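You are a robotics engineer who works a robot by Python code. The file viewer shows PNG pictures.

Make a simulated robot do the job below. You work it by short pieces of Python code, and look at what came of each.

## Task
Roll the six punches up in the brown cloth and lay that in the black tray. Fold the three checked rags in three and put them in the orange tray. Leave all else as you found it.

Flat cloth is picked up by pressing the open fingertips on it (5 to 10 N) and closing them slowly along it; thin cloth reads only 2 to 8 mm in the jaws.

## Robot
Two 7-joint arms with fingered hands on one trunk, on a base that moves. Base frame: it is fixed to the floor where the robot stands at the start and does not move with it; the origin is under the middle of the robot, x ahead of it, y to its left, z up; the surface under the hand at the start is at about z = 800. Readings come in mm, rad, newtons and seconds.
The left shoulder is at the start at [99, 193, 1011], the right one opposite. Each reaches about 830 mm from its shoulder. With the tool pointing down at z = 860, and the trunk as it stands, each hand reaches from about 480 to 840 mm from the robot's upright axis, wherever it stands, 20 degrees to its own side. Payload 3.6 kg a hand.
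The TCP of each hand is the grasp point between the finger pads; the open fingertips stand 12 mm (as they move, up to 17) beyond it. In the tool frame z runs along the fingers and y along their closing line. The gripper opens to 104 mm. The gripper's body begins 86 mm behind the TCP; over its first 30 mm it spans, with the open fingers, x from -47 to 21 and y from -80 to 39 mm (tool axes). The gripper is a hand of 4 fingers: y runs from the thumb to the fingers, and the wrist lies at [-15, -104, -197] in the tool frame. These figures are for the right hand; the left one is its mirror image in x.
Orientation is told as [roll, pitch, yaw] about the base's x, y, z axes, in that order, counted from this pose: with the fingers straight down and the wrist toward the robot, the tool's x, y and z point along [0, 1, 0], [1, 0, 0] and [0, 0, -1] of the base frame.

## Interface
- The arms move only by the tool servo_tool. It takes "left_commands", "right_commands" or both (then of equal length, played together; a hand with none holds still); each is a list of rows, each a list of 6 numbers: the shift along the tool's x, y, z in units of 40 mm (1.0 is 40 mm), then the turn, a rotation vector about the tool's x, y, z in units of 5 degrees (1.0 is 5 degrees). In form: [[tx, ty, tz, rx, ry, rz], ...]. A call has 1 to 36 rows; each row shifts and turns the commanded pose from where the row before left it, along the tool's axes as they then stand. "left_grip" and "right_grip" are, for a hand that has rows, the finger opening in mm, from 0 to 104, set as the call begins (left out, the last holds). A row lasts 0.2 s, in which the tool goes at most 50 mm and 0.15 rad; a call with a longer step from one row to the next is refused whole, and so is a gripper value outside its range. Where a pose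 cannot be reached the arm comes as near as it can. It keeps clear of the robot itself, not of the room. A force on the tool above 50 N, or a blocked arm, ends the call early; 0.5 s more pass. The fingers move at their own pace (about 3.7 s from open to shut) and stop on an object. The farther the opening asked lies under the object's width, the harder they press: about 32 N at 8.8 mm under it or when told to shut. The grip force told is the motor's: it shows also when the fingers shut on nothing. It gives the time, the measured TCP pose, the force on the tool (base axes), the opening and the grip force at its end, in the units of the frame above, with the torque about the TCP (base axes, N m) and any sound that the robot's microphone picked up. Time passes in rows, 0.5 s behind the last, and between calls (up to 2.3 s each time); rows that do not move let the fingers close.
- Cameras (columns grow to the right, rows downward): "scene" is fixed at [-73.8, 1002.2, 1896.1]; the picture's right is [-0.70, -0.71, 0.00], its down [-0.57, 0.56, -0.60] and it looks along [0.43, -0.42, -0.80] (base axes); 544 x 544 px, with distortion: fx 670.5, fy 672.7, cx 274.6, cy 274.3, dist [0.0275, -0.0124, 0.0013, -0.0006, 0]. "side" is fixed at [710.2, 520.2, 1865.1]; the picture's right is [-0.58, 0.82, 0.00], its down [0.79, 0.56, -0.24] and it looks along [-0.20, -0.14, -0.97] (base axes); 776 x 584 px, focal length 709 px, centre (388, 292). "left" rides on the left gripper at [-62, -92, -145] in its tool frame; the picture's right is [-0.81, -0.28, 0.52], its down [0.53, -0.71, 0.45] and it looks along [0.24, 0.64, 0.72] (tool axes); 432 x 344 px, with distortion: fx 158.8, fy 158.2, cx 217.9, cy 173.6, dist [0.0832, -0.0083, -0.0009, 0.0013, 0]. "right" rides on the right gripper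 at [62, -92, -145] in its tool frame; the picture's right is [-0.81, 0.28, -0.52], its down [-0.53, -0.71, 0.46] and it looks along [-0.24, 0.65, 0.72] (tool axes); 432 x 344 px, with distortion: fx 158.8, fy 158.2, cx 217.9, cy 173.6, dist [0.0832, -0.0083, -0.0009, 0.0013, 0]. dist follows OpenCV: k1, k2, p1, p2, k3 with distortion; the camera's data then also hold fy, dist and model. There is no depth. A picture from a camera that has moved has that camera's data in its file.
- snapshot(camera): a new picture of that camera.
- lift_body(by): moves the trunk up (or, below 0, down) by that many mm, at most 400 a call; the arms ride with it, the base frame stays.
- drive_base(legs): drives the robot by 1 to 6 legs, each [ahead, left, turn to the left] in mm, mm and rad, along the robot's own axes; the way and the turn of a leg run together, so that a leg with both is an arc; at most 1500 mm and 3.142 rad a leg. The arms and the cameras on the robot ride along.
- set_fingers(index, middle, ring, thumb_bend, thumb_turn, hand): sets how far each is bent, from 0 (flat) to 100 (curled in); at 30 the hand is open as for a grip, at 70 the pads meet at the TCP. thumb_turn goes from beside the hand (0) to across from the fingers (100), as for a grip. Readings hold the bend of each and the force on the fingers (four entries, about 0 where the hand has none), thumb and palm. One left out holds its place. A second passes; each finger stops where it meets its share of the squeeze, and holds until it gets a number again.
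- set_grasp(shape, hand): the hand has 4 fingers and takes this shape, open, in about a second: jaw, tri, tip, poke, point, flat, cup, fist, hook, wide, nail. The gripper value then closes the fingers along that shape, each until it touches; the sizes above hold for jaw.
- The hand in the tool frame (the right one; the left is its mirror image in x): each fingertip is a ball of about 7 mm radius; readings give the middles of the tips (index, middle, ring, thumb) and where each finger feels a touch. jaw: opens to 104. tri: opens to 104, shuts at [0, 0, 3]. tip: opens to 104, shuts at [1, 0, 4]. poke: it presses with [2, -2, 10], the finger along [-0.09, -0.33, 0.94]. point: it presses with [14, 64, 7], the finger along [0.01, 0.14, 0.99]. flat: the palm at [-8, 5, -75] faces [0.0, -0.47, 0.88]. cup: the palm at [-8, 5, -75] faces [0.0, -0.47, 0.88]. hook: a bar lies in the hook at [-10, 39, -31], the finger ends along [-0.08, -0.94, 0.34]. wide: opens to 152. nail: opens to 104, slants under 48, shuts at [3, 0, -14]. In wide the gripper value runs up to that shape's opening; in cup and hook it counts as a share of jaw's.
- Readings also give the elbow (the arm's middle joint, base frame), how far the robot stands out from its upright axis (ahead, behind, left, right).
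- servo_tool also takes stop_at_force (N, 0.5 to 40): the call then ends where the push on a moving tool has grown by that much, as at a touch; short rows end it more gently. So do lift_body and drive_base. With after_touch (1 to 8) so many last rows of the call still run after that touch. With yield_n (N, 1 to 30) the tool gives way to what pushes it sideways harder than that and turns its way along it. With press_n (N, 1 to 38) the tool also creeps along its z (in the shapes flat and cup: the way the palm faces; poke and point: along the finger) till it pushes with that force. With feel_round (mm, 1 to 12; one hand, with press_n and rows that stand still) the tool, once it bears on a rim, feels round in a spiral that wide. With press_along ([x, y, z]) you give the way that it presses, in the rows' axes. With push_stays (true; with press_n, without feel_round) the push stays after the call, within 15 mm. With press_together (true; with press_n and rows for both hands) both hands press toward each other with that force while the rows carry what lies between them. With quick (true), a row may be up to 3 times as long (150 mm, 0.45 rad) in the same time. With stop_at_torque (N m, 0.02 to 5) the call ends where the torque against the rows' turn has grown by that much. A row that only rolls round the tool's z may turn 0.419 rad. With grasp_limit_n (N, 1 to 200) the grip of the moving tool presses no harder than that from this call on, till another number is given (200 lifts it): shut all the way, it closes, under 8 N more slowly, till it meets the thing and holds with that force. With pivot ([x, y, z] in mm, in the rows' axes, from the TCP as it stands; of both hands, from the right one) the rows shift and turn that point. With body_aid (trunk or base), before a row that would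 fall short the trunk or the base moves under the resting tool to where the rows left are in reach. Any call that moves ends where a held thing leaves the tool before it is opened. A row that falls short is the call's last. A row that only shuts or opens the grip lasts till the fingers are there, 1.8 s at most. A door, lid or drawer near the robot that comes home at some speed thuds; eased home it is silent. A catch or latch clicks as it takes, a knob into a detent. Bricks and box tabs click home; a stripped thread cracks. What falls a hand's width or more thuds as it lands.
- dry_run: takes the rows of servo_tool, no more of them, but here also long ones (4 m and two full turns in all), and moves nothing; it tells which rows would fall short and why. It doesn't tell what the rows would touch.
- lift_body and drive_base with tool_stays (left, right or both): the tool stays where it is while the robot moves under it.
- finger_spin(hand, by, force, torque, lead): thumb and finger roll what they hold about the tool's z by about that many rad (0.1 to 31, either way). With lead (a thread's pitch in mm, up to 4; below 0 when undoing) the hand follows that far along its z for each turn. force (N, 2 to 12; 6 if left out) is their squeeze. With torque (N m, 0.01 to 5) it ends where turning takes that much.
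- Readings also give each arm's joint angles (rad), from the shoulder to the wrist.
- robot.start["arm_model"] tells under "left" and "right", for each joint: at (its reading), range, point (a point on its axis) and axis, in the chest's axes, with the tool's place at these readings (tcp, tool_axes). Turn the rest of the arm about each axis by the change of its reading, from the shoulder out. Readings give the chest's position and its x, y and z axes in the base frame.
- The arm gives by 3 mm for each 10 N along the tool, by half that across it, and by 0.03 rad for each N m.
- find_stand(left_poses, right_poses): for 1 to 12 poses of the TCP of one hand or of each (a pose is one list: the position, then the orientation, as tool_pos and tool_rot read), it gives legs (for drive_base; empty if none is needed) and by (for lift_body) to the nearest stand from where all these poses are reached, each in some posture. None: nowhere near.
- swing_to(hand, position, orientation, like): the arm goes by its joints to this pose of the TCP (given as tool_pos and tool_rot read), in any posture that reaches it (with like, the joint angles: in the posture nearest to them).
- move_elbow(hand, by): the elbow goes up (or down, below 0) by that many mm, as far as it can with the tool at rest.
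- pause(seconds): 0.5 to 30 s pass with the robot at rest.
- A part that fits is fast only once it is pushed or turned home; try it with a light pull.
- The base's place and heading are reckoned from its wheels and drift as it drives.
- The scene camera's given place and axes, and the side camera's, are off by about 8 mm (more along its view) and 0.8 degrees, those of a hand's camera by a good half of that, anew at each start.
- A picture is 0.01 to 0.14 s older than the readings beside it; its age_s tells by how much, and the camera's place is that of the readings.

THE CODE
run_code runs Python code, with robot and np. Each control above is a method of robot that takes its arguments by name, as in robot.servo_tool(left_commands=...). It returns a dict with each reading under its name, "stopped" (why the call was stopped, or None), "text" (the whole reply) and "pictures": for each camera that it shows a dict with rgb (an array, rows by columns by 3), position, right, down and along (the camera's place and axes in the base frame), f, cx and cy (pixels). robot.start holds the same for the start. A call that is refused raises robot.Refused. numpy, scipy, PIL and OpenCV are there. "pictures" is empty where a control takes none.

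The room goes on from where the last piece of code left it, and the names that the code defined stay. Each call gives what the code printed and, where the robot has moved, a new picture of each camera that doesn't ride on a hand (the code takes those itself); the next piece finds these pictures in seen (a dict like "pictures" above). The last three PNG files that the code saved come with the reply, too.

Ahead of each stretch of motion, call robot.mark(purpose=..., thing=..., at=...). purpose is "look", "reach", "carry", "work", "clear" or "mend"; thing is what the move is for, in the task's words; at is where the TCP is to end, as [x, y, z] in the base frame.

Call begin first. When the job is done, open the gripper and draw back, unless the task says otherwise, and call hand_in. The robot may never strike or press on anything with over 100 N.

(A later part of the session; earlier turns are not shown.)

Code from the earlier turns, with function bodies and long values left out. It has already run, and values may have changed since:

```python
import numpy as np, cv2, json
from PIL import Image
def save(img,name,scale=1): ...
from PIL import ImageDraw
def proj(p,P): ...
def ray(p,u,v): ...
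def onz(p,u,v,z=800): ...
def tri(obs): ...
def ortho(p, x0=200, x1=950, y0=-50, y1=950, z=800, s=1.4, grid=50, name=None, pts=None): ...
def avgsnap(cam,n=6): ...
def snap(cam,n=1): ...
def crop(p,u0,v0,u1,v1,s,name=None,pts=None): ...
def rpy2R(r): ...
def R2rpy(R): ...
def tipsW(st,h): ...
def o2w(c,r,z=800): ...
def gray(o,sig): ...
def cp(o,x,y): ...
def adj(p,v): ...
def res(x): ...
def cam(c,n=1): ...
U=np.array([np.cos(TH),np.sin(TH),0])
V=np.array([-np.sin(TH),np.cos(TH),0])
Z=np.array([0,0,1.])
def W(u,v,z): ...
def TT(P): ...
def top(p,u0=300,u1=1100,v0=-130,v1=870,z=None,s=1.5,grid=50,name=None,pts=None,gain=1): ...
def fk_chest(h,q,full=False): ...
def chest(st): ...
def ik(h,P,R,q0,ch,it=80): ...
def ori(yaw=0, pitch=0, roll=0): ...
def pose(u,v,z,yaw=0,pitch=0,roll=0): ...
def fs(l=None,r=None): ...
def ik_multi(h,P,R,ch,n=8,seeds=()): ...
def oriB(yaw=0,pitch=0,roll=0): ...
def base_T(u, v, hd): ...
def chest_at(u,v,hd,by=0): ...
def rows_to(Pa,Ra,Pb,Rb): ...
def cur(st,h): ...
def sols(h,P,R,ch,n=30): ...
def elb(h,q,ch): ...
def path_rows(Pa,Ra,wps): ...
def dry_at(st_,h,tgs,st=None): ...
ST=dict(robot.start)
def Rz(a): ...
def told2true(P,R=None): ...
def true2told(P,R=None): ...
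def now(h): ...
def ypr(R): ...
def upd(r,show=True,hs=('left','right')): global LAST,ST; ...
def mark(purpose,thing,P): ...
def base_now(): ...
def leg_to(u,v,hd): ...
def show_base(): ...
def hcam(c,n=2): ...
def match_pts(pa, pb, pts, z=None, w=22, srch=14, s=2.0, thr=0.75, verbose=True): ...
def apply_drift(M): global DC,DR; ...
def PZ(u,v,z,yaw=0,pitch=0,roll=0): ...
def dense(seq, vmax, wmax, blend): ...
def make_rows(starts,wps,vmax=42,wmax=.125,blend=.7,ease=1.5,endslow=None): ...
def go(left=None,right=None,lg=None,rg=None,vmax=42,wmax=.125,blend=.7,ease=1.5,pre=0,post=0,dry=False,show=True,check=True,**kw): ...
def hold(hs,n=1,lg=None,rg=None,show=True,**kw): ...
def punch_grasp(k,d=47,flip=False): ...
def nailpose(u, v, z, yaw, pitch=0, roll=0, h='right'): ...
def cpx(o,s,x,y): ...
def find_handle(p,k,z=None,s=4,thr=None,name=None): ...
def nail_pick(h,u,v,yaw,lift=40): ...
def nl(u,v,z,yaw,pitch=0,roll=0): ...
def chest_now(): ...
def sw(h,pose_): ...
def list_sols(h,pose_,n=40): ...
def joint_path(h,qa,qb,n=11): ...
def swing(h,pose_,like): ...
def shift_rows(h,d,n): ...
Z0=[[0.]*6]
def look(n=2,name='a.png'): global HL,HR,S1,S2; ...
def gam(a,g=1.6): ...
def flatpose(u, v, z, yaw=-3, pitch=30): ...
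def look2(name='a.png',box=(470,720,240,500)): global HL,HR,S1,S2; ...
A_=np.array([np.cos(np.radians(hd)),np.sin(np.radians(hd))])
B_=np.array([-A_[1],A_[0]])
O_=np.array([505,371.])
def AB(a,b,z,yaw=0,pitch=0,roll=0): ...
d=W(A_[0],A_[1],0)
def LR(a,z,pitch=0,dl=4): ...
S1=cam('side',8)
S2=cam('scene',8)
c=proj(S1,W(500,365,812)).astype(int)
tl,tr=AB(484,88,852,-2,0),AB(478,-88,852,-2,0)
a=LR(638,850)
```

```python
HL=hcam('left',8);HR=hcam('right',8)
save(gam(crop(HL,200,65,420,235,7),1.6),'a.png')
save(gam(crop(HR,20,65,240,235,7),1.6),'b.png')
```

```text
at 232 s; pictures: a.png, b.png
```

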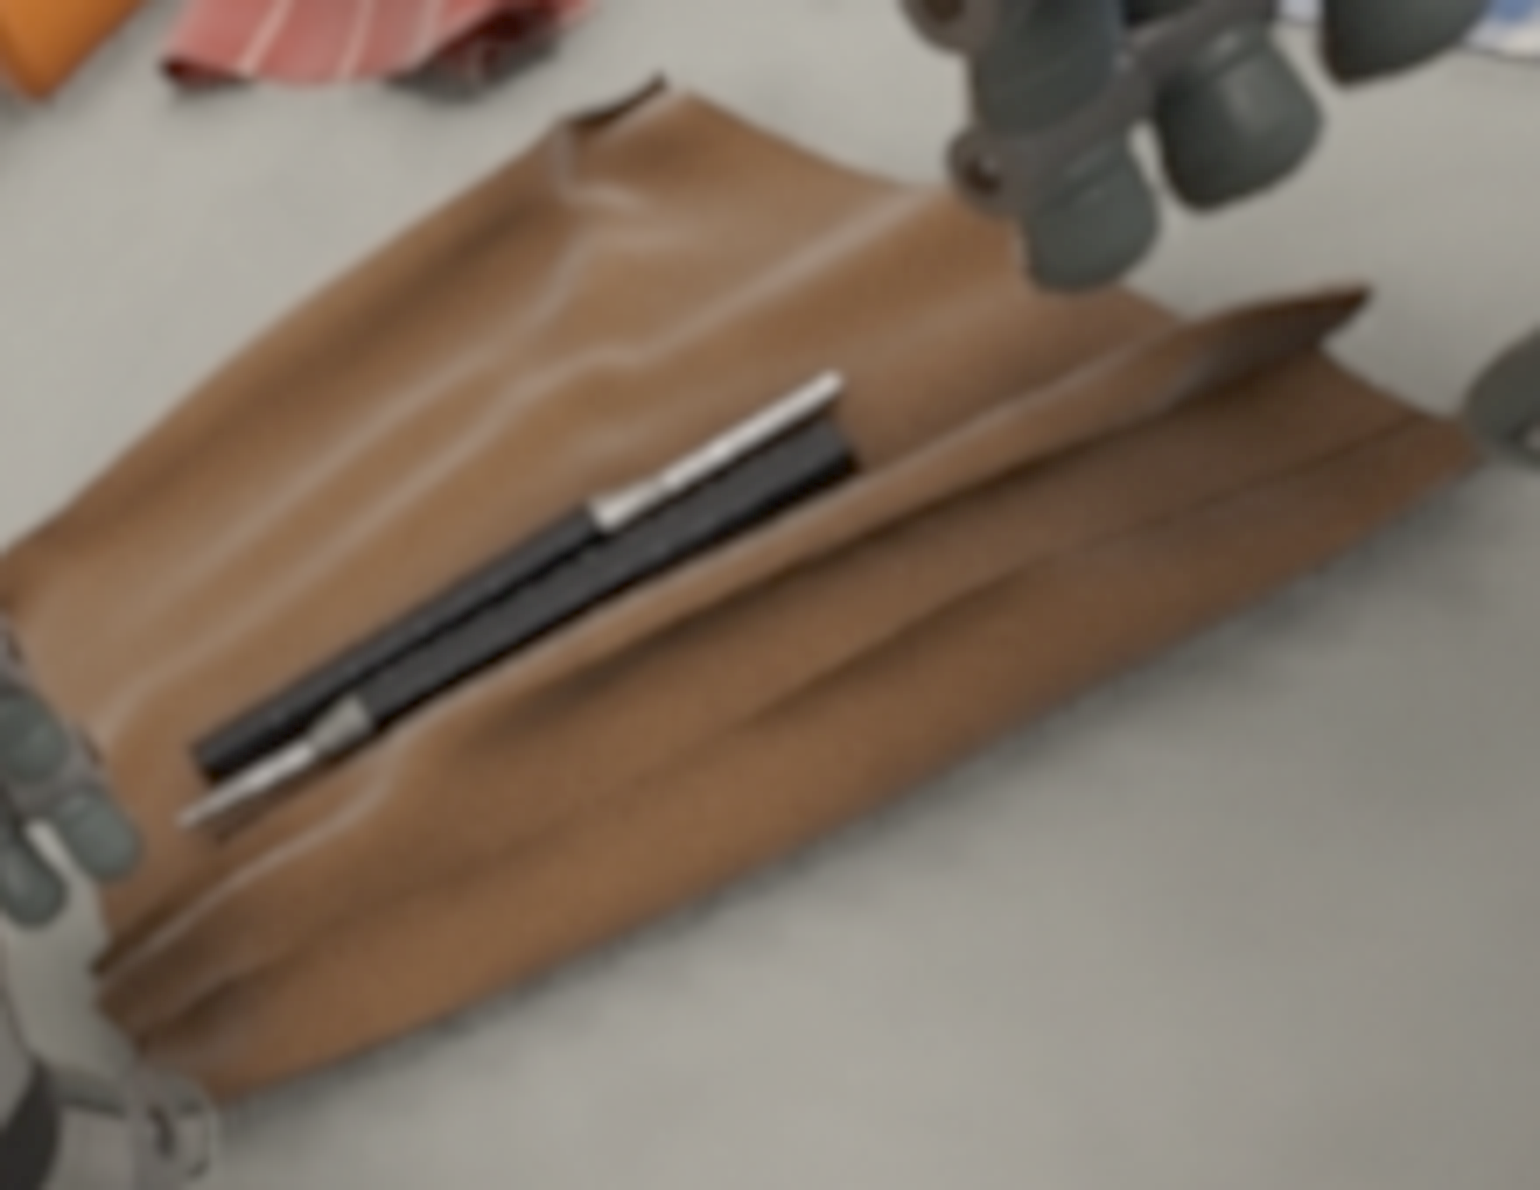

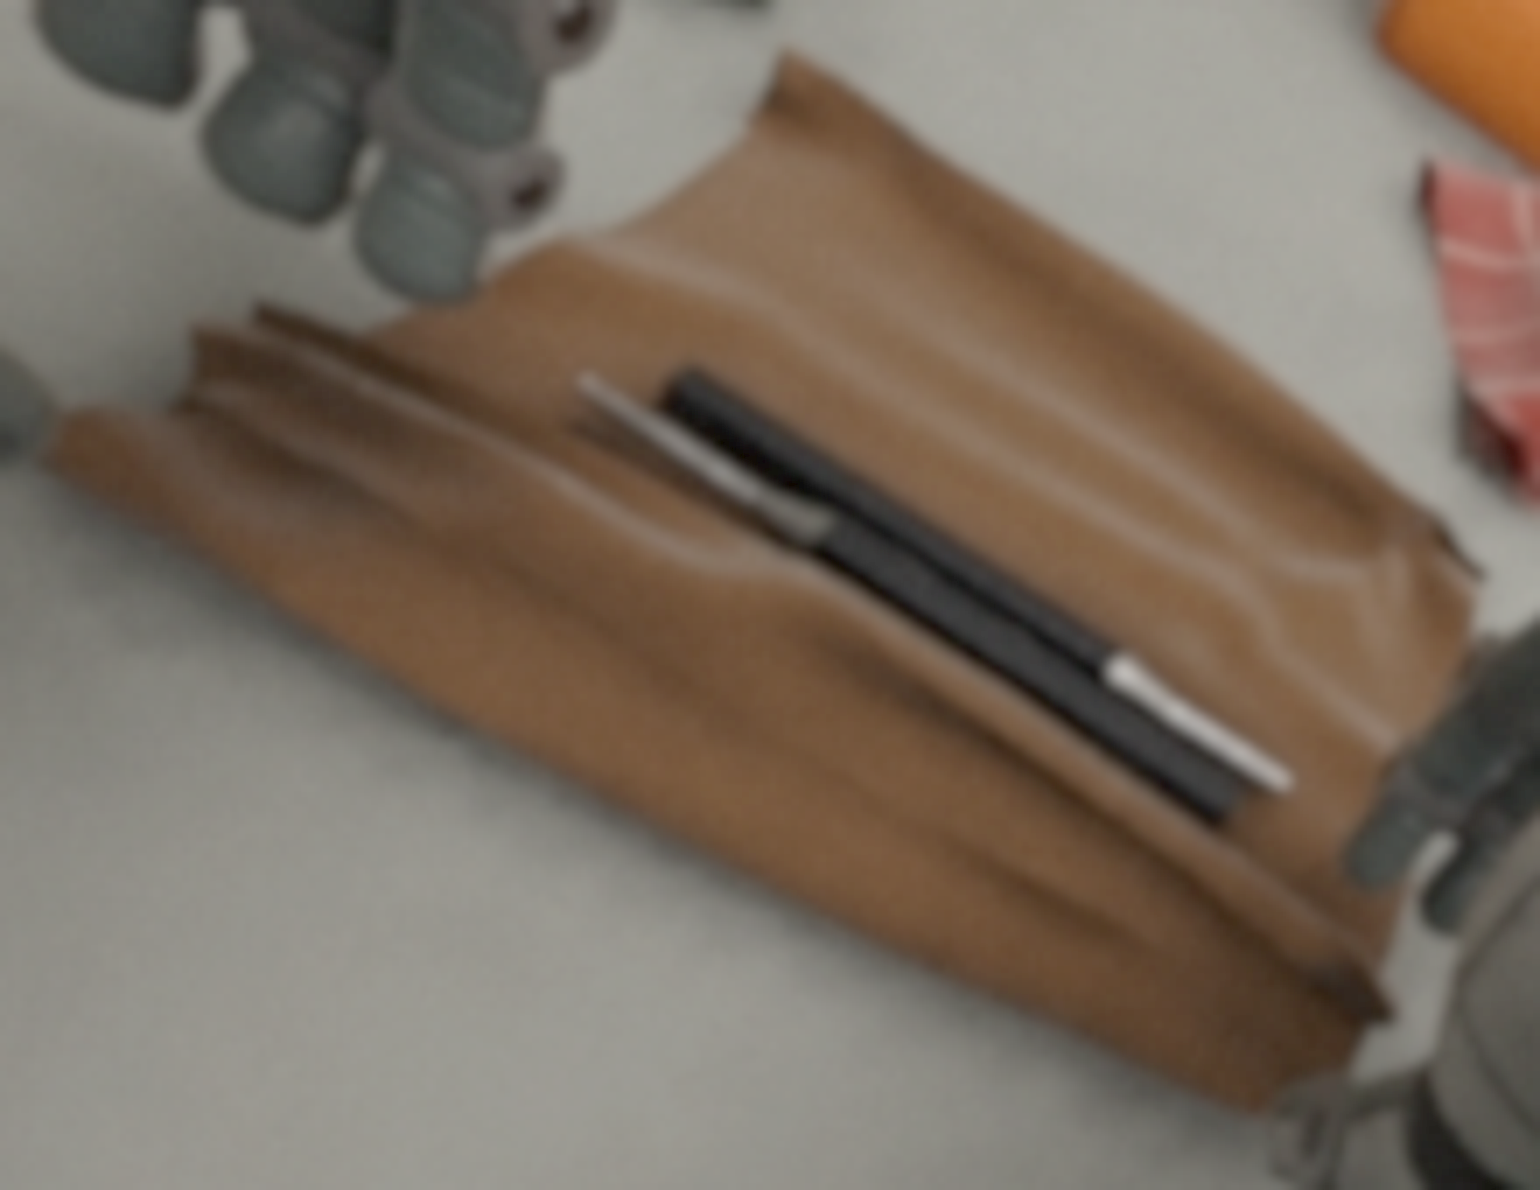

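```python
def pl(x,y): return (HL,200+x/7-.5,65+y/7-.5)
def pr(x,y): return (HR,20+x/7-.5,65+y/7-.5)
def ab(P):
    q=TT(P);d_=q[:2]-O_[:2];return np.round([505+d_@A_[:2],d_@B_[:2],q[2]],1)
for nm,l,r in [('L rear',(215,1100),(45,440)),('L dip',(135,1040),(175,405)),('L ridge',(100,990),(200,330)),('L edge',(100,965),(260,310)),('R rear',(1485,440),(1260,1110)),('R dip',(1315,345),(1365,1020)),('R top',(1370,290),(1390,1015)),('tipR front punch',(840,378),(1290,782)),('tipL 2nd',(180,825),(580,378)),('tail R corner',(665,80),(1480,578))]:
    x=tri([pl(*l),pr(*r)]);print(nm,x if not isinstance(x,tuple) else (ab(x[0]),x[1:]))
```

```text
L rear (array([453.2,  77.6, 857.1]), ([np.float64(0.9824947551683756), np.float64(0.9824947551683821)],))
L dip (array([490.7, 104.4, 812.3]), ([np.float64(1.1485369520568158), np.float64(1.148536952056687)],))
L ridge (array([494. , 100.7, 828.9]), ([np.float64(1.429675989823179), np.float64(1.4296759898231877)],))
L edge (array([501. ,  99.9, 827.6]), ([np.float64(0.21462014497982174), np.float64(0.21462014497979354)],))
R rear (array([447.2, -74.7, 854.5]), ([np.float64(0.7106162521865464), np.float64(0.7106162521863635)],))
R dip (array([ 486.6, -101.9,  819.6]), ([np.float64(0.3544786937690475), np.float64(0.3544786937689707)],))
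R top (array([481.4, -99.9, 834.5]), ([np.float64(0.5876902646149413), np.float64(0.5876902646148945)],))
tipR front punch (array([535.1, -71.3, 810.8]), ([np.float64(0.6127619770331242), np.float64(0.6127619770330834)],))
tipL 2nd (array([530.8,  77.8, 812.6]), ([np.float64(0.15805537155679653), np.float64(0.15805537155662566)],))
tail R corner (array([625.5, -97.4, 819.6]), ([np.float64(0.020042189711001943), np.float64(0.020042189711166915)],))
at 232 s; pictures: none, as the robot has not moved
```

```python
print(ST['right_fingertips'],ST['left_fingertips'])
print([k for k in ST.keys()])
def topAB(p,a0,a1,b0,b1,z,s=5,grid=10,pts=None):
    H=int((a1-a0)*s);Wd=int((b1-b0)*s)
    aa=a1-(np.arange(H)+.5)/s; bb=b1-(np.arange(Wd)+.5)/s
    X,Y=np.meshgrid(aa,bb,indexing='ij')
    uu=O_[0]+A_[0]*(X-505)+B_[0]*Y; vv=O_[1]+A_[1]*(X-505)+B_[1]*Y
    uv=proj(p,uu[...,None]*U+vv[...,None]*V+z*Z).astype(np.float32)
    o=gam(cv2.remap(p['rgb'],uv[...,0],uv[...,1],cv2.INTER_CUBIC),1.5)
    im=Image.fromarray(o);d_=ImageDraw.Draw(im,'RGBA')
    for x in np.arange(np.ceil(a0/grid)*grid,a1+1,grid):
        r=(a1-x)*s; d_.line([0,r,Wd,r],fill=(255,255,0,40)); d_.text((2,r-11),str(int(x)),fill=(255,255,0,255))
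    for y in np.arange(np.ceil(b0/grid/2)*grid*2,b1+1,grid*2):
        c=(b1-y)*s; d_.line([c,0,c,H],fill=(255,255,0,40)); d_.text((c+2,2),str(int(y)),fill=(255,255,0,255))
    return np.array(im)
S1=cam('side',6)
save(topAB(S1,440,580,-120,120,811,6),'a.png')
```

```text
[[6.2, 24.3, 4.2], [-11.2, 25.1, 3.8], [-28.1, 25.7, 0.2], [0.4, -26.0, 2.8]] [[-6.0, 24.9, 3.8], [11.2, 24.8, 3.7], [27.6, 24.7, -0.1], [-0.6, -26.4, 3.3]]
['stopped', 'text', 'time_s', 'left_tool_pos', 'left_tool_rot', 'left_wrist_force', 'left_wrist_torque', 'left_gripper_width', 'left_grasp_force', 'left_shape', 'left_bend', 'left_finger forces', 'left_fingertips', 'left_joint angles', 'left_elbow', 'right_tool_pos', 'right_tool_rot', 'right_wrist_force', 'right_wrist_torque', 'right_gripper_width', 'right_grasp_force', 'right_shape', 'right_bend', 'right_finger forces', 'right_fingertips', 'right_joint angles', 'right_elbow', 'trunk travel left (down, up)', 'robot x, y, heading', 'stands out', 'chest position', 'chest axes', 'pictures', 'arm_model', "right joints allow a turn about the tool's z of", 'right_touch', 'stopped in row 7 (right hand)', 'left_mean force', 'right_mean force', 'stopped in row 4 (right hand)', "left joints allow a turn about the tool's z of", 'left_touch']
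at 232 s; pictures: a.png
```

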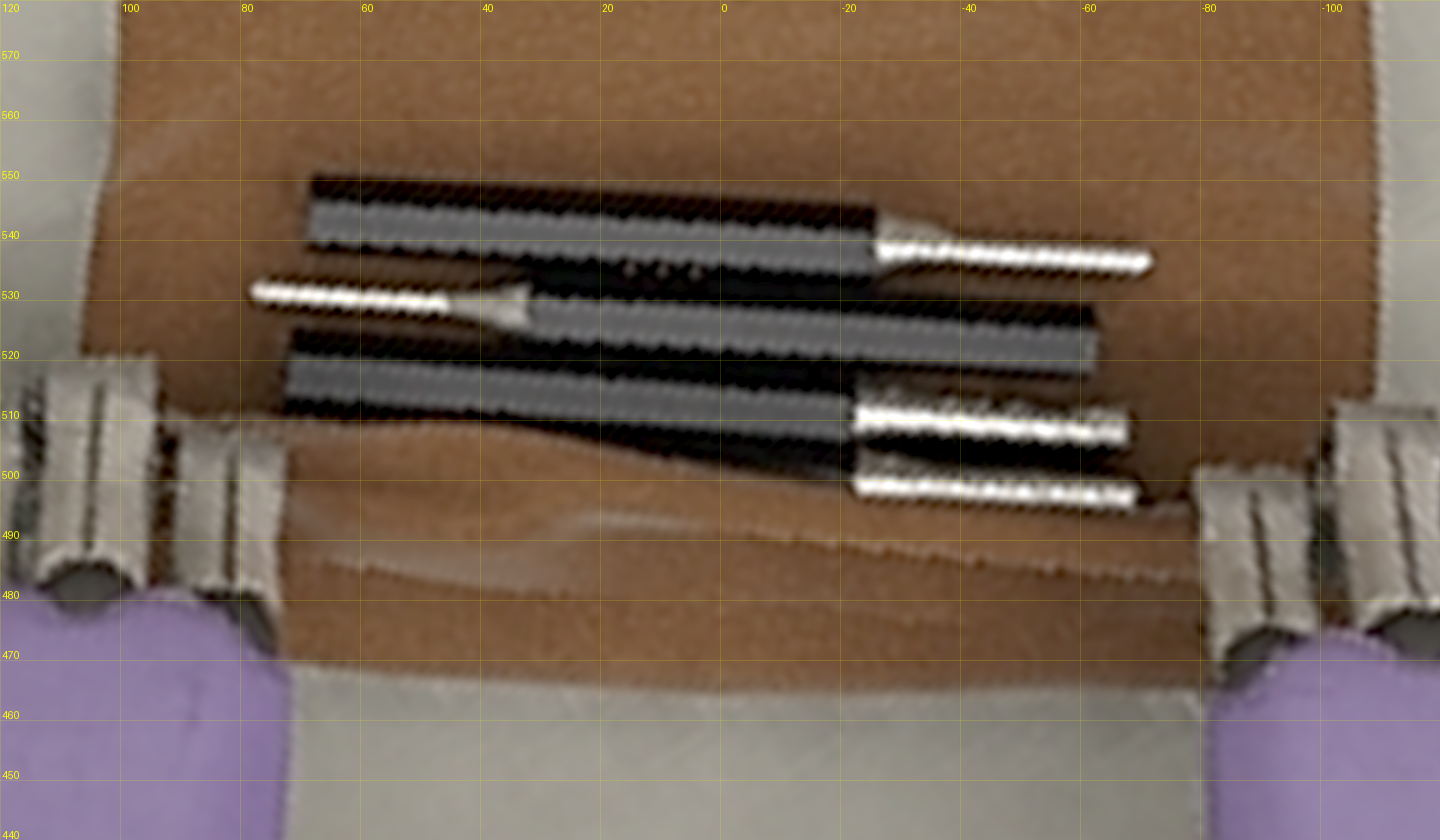

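```python
tr=AB(507,16,816.5,-2.5)
mark('reach','punches',tr[0])
go(left=[AB(490,150,862,-2),AB(495,190,865,-2),AB(495,192,865,-2)],right=[AB(500,-20,864,-2.5),AB(507,16,850,-2.5),AB(507,16,842,-2.5)],rg=93,vmax=18,show=False)
print(ST['right_fingertips'],ST['right_gripper_width'])
go(right=[tr],vmax=8,ease=1,stop_at_force=4)
print(ST['right_fingertips'])
look()
```

```text
[[5.5, 54.7, 4.1], [-11.5, 53.8, 4.7], [-27.5, 54.6, 0.8], [0.4, -53.8, 3.2]] 95.3
t 235.7 stopped: None
  right uvz [509.  386.7 816.7] ypr [-10.9  -0.2   0.2] w 95.3 g 0.1 F [-0.5 -0.2  0.1] ff [0.0, 0.0, 0.0, 0.1, 0.0, 0.0] elb [314. 120. 962.] q [1.136, 0.361, -1.192, 1.957, 0.134, -1.737, 1.372]
  extra {"right joints allow a turn about the tool's z of": [0.349, -4.363]}
[[5.5, 54.7, 4.1], [-11.5, 53.8, 4.7], [-27.5, 54.6, 0.8], [0.4, -53.8, 3.2]]
at 236 s; pictures: scene, side, a.png
```

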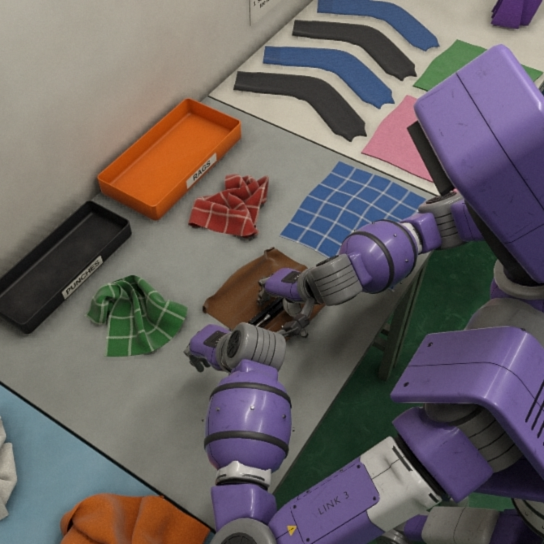

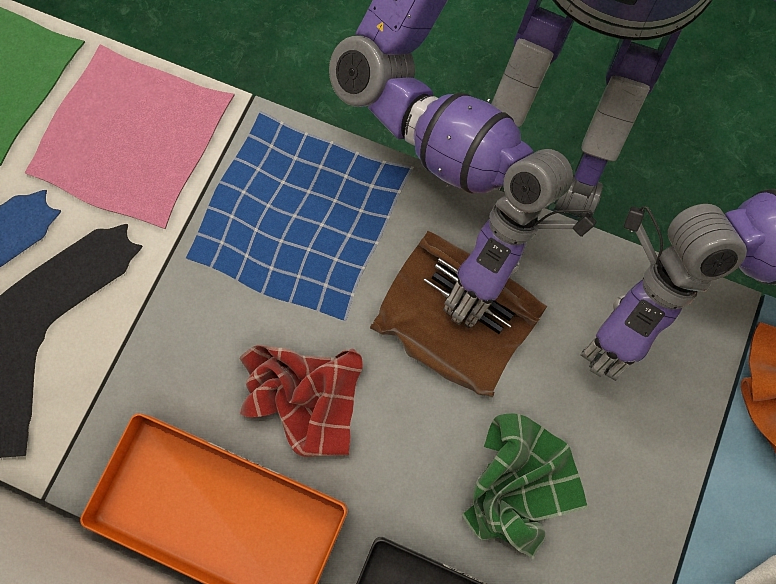

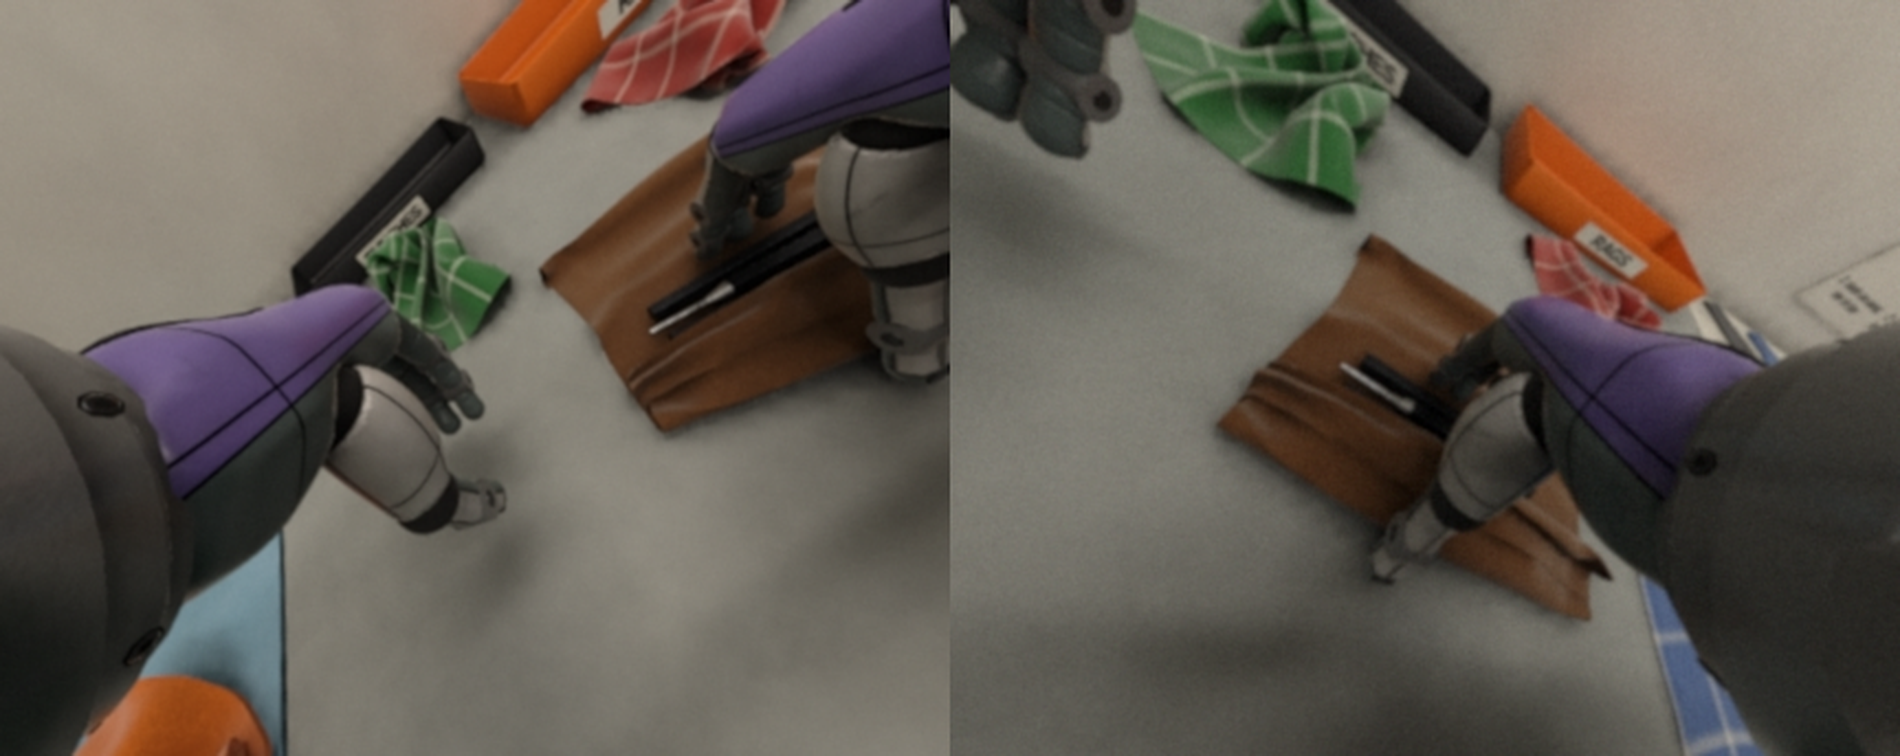

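```python
mark('work','punches',now('right')[0])
hold(['right'],5,rg=50,grasp_limit_n=4)
print(ST['right_fingertips'],ST.get('right_touch'))
def tipsAB(h): return [ab(told2true(t)).tolist() for t in tipsW(ST,h)]
print(tipsAB('right'))
def look3(name='a.png',a0=440,a1=600):
    global HL,HR,S1,S2
    HL=hcam('left',3);HR=hcam('right',3);S1=cam('side',3);S2=cam('scene',3)
    A=cv2.resize(topAB(S1,a0,a1,-120,120,813,4),(900,600));B=cv2.resize(gam(crop(S2,215,255,350,345,7),1.4),(900,600))
    C=cv2.resize(gam(crop(HL,230,70,425,200,5),1.6),(900,600));D=cv2.resize(gam(crop(HR,100,140,325,290,4),1.6),(900,600))
    save(np.vstack([np.hstack([A,B]),np.hstack([C,D])]),name)
look3()
```

```text
t 241.6 stopped: None
  right uvz [508.9 386.7 817.2] ypr [-10.8  -0.2   0.2] w 63.4 g 4.6 F [-0.4  0.1  1.6] ff [1.7, 0.9, 0.2, 0.1, 0.0, 0.0] elb [314. 120. 962.] q [1.136, 0.361, -1.192, 1.958, 0.134, -1.738, 1.372]
  extra {'left_mean force': [-0.29, -0.54, -0.04], 'right_mean force': [-0.32, -0.16, 1.35], 'right_touch': [[6.7, 33.9, 6.5], [-11.0, 34.0, 7.3], None, None], "right joints allow a turn about the tool's z of": [0.349, -4.363]}
[[6.1, 37.6, 4.6], [-10.6, 38.3, 4.5], [-28.2, 37.3, 0.5], [-0.4, -39.0, 3.5]] [[6.7, 33.9, 6.5], [-11.0, 34.0, 7.3], None, None]
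[[544.4, 20.7, 812.5], [544.4, 4.0, 812.5], [542.7, -13.6, 816.4], [467.6, 17.3, 813.9]]
at 246 s; pictures: scene, side, a.png
```

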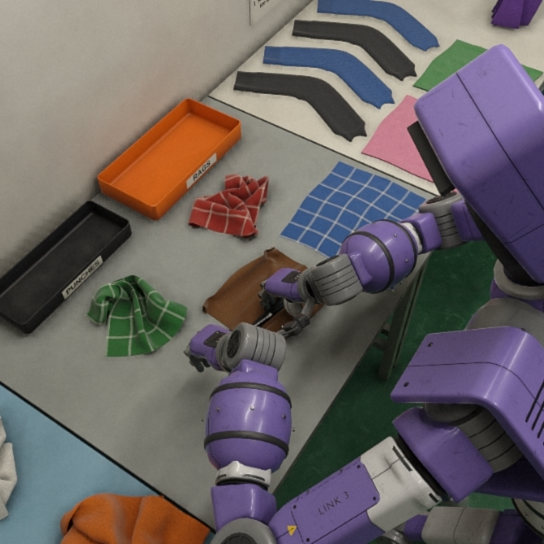

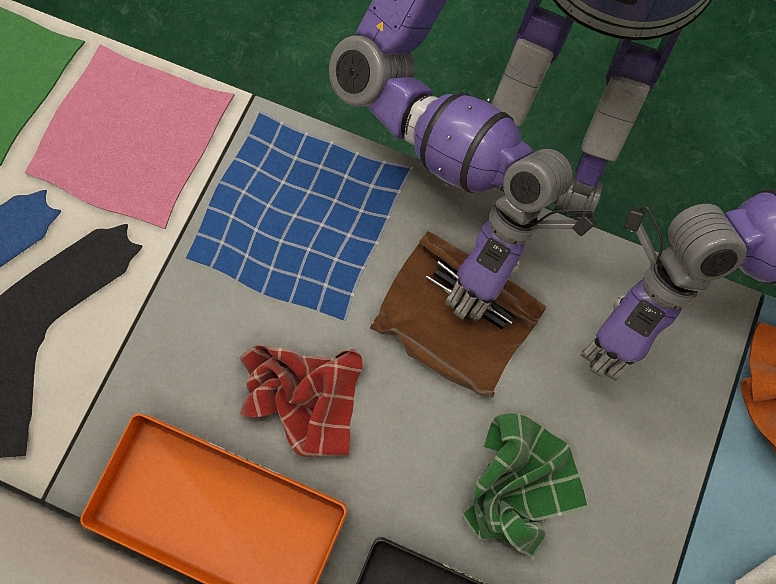

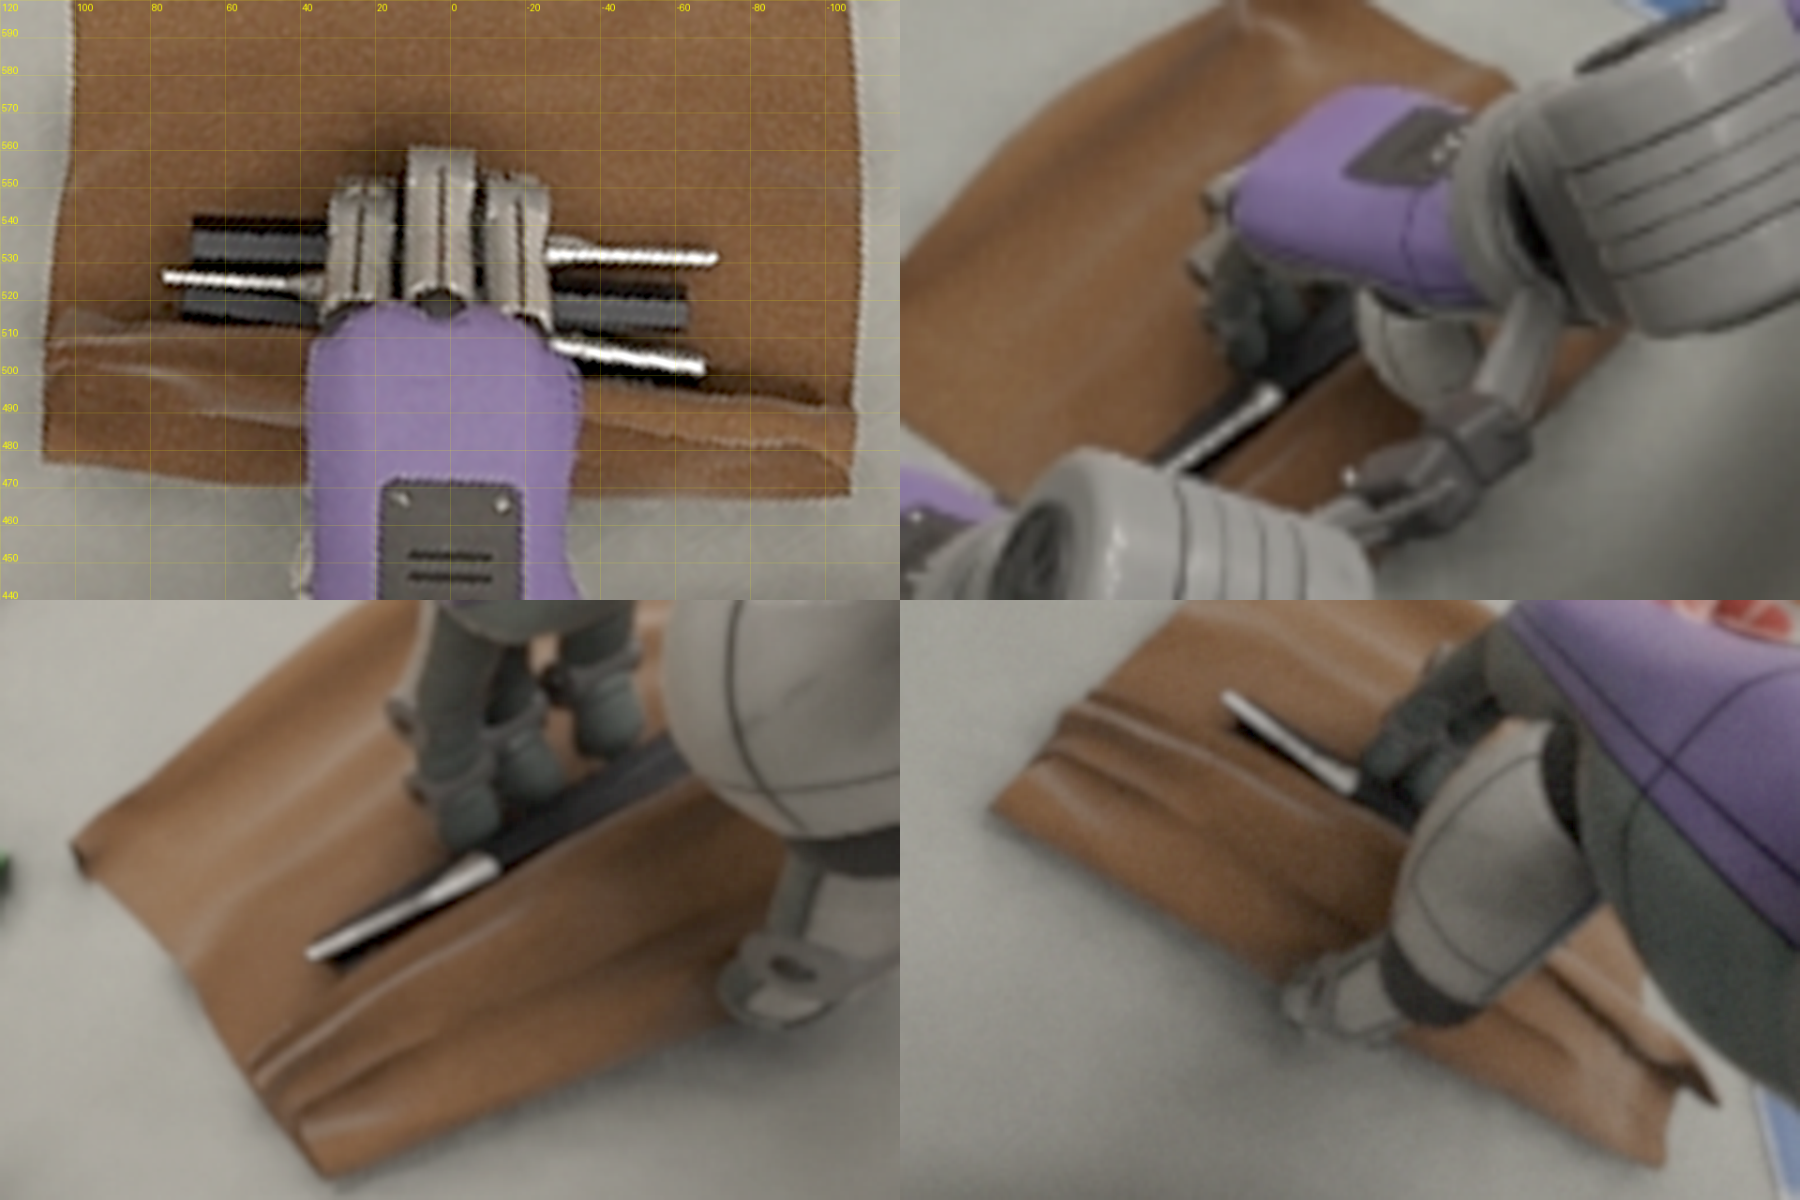

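```python
def sAB(a,b,z,p=None):
    p=S1 if p is None else p
    uv=proj(p,AB(a,b,z)[0]);return (p,uv[0],uv[1])
X,e=tri([(HL,230+310/4.615-.5,70+355/4.615-.5),(HR,100+325/4-.5,140+97/4-.5)]);print(ab(X),e)
X,e=tri([(HL,230+310/4.615-.5,70+355/4.615-.5),(HR,100+325/4-.5,140+97/4-.5),sAB(526.5,76,813)]);print(ab(X),e)
save(gam(crop(HL,270,95,390,185,12),1.9),'a.png')
save(topAB(S1,460,570,-120,120,813,7),'b.png')
```

```text
[527.7  75.8 822.7] [np.float64(0.2999676829562941), np.float64(0.2999676829563022)]
[528.7  75.6 821.4] [np.float64(0.3477527750479241), np.float64(0.3321800984021115), np.float64(0.07908961696507236)]
at 246 s; pictures: a.png, b.png
```

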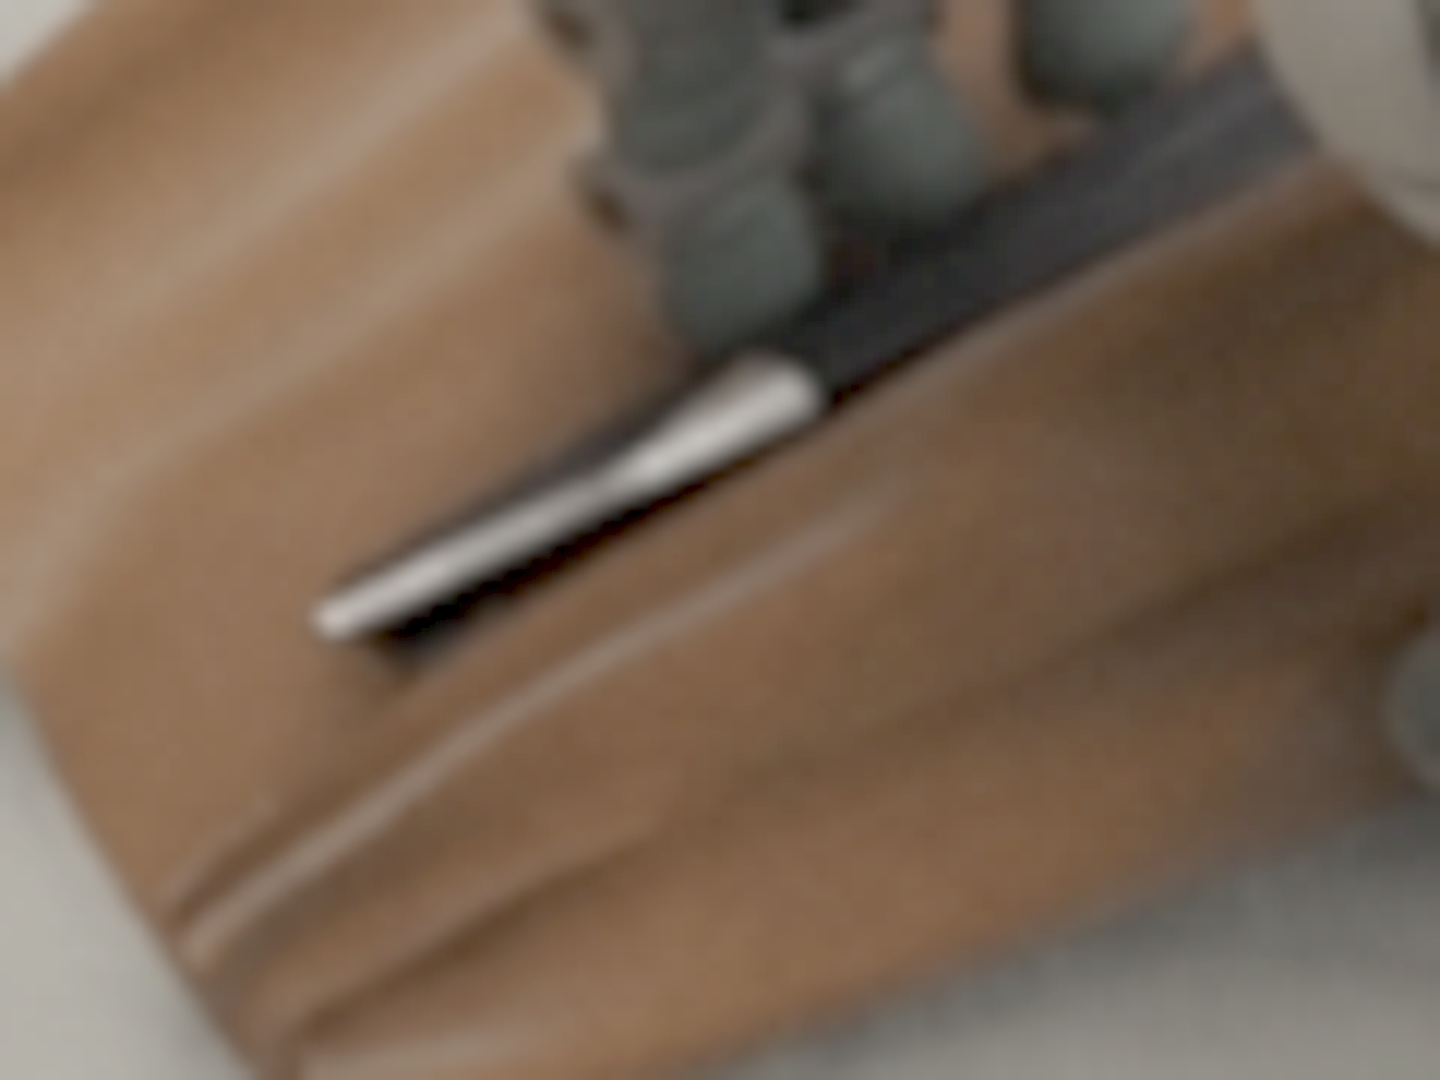

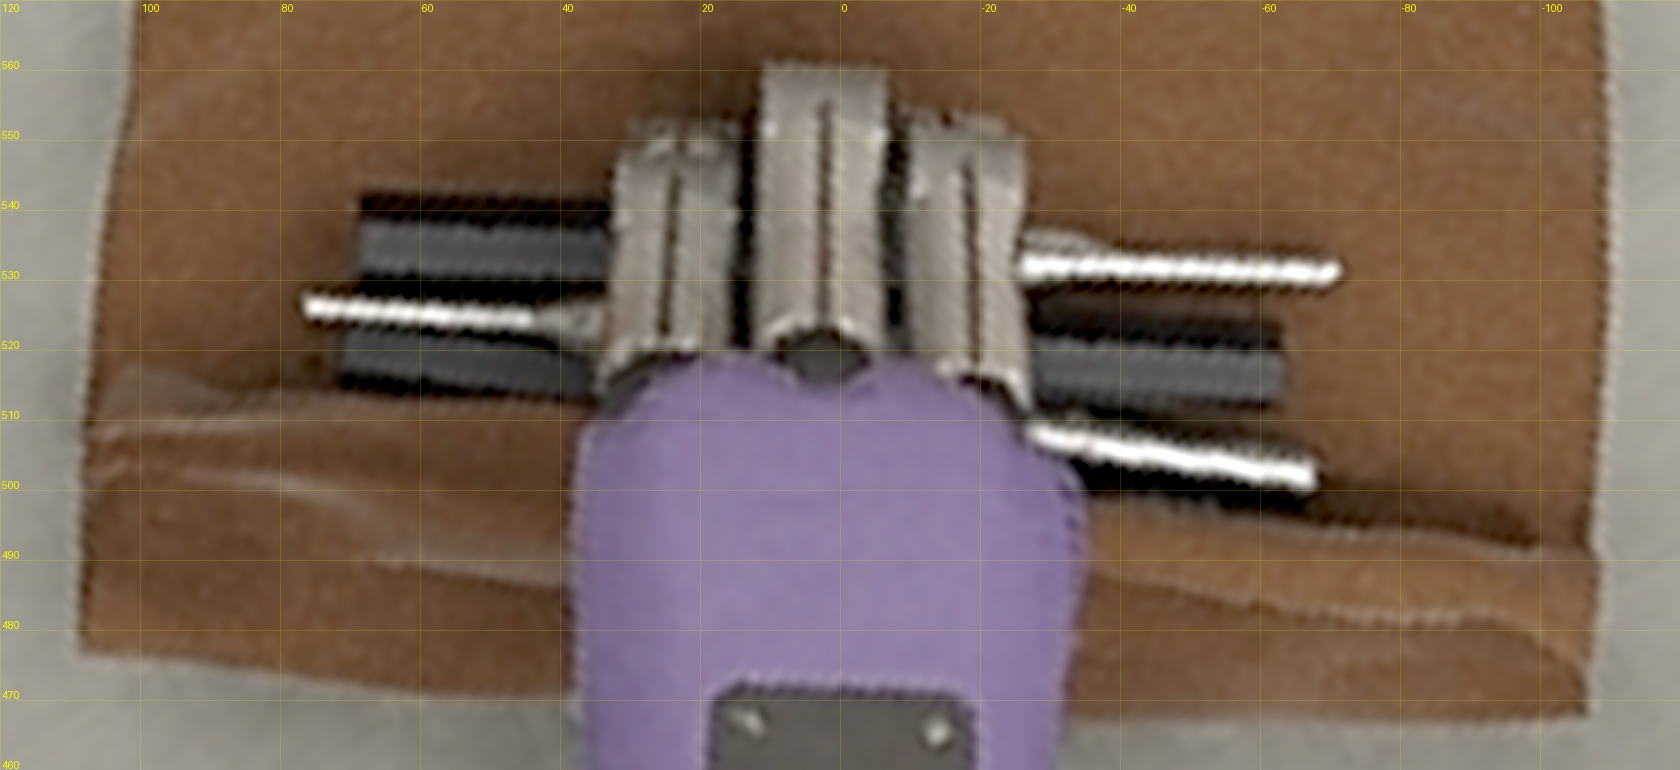

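```python
P,R=now('right')
mark('work','punches',P-d*8)
upd(robot.servo_tool(right_commands=shift_rows('right',-d*8-Z*1.5,6)+Z0*2,right_grip=44,grasp_limit_n=10),hs=['right'])
print(tipsAB('right'))
look3()
```

```text
t 248.0 stopped: None
  right uvz [501.2 387.3 815.9] ypr [-10.9  -0.2   0.2] w 49.1 g 4.9 F [-0.3 -0.   2.8] ff [2.7, 1.1, 0.0, 0.1, 0.0, 0.1] elb [311. 120. 959.] q [1.124, 0.361, -1.199, 1.979, 0.122, -1.752, 1.381]
  extra {'left_mean force': [-0.4, -0.52, 0.0], 'right_mean force': [0.24, -0.13, 3.14], 'right_touch': [[5.8, 26.4, 7.1], [-11.8, 26.7, 6.9], None, None], "right joints allow a turn about the tool's z of": [0.349, -4.363]}
[[531.2, 20.4, 812.5], [529.6, 3.0, 811.3], [531.5, -14.5, 815.4], [468.1, 17.2, 812.7]]
at 249 s; pictures: scene, side, a.png
```

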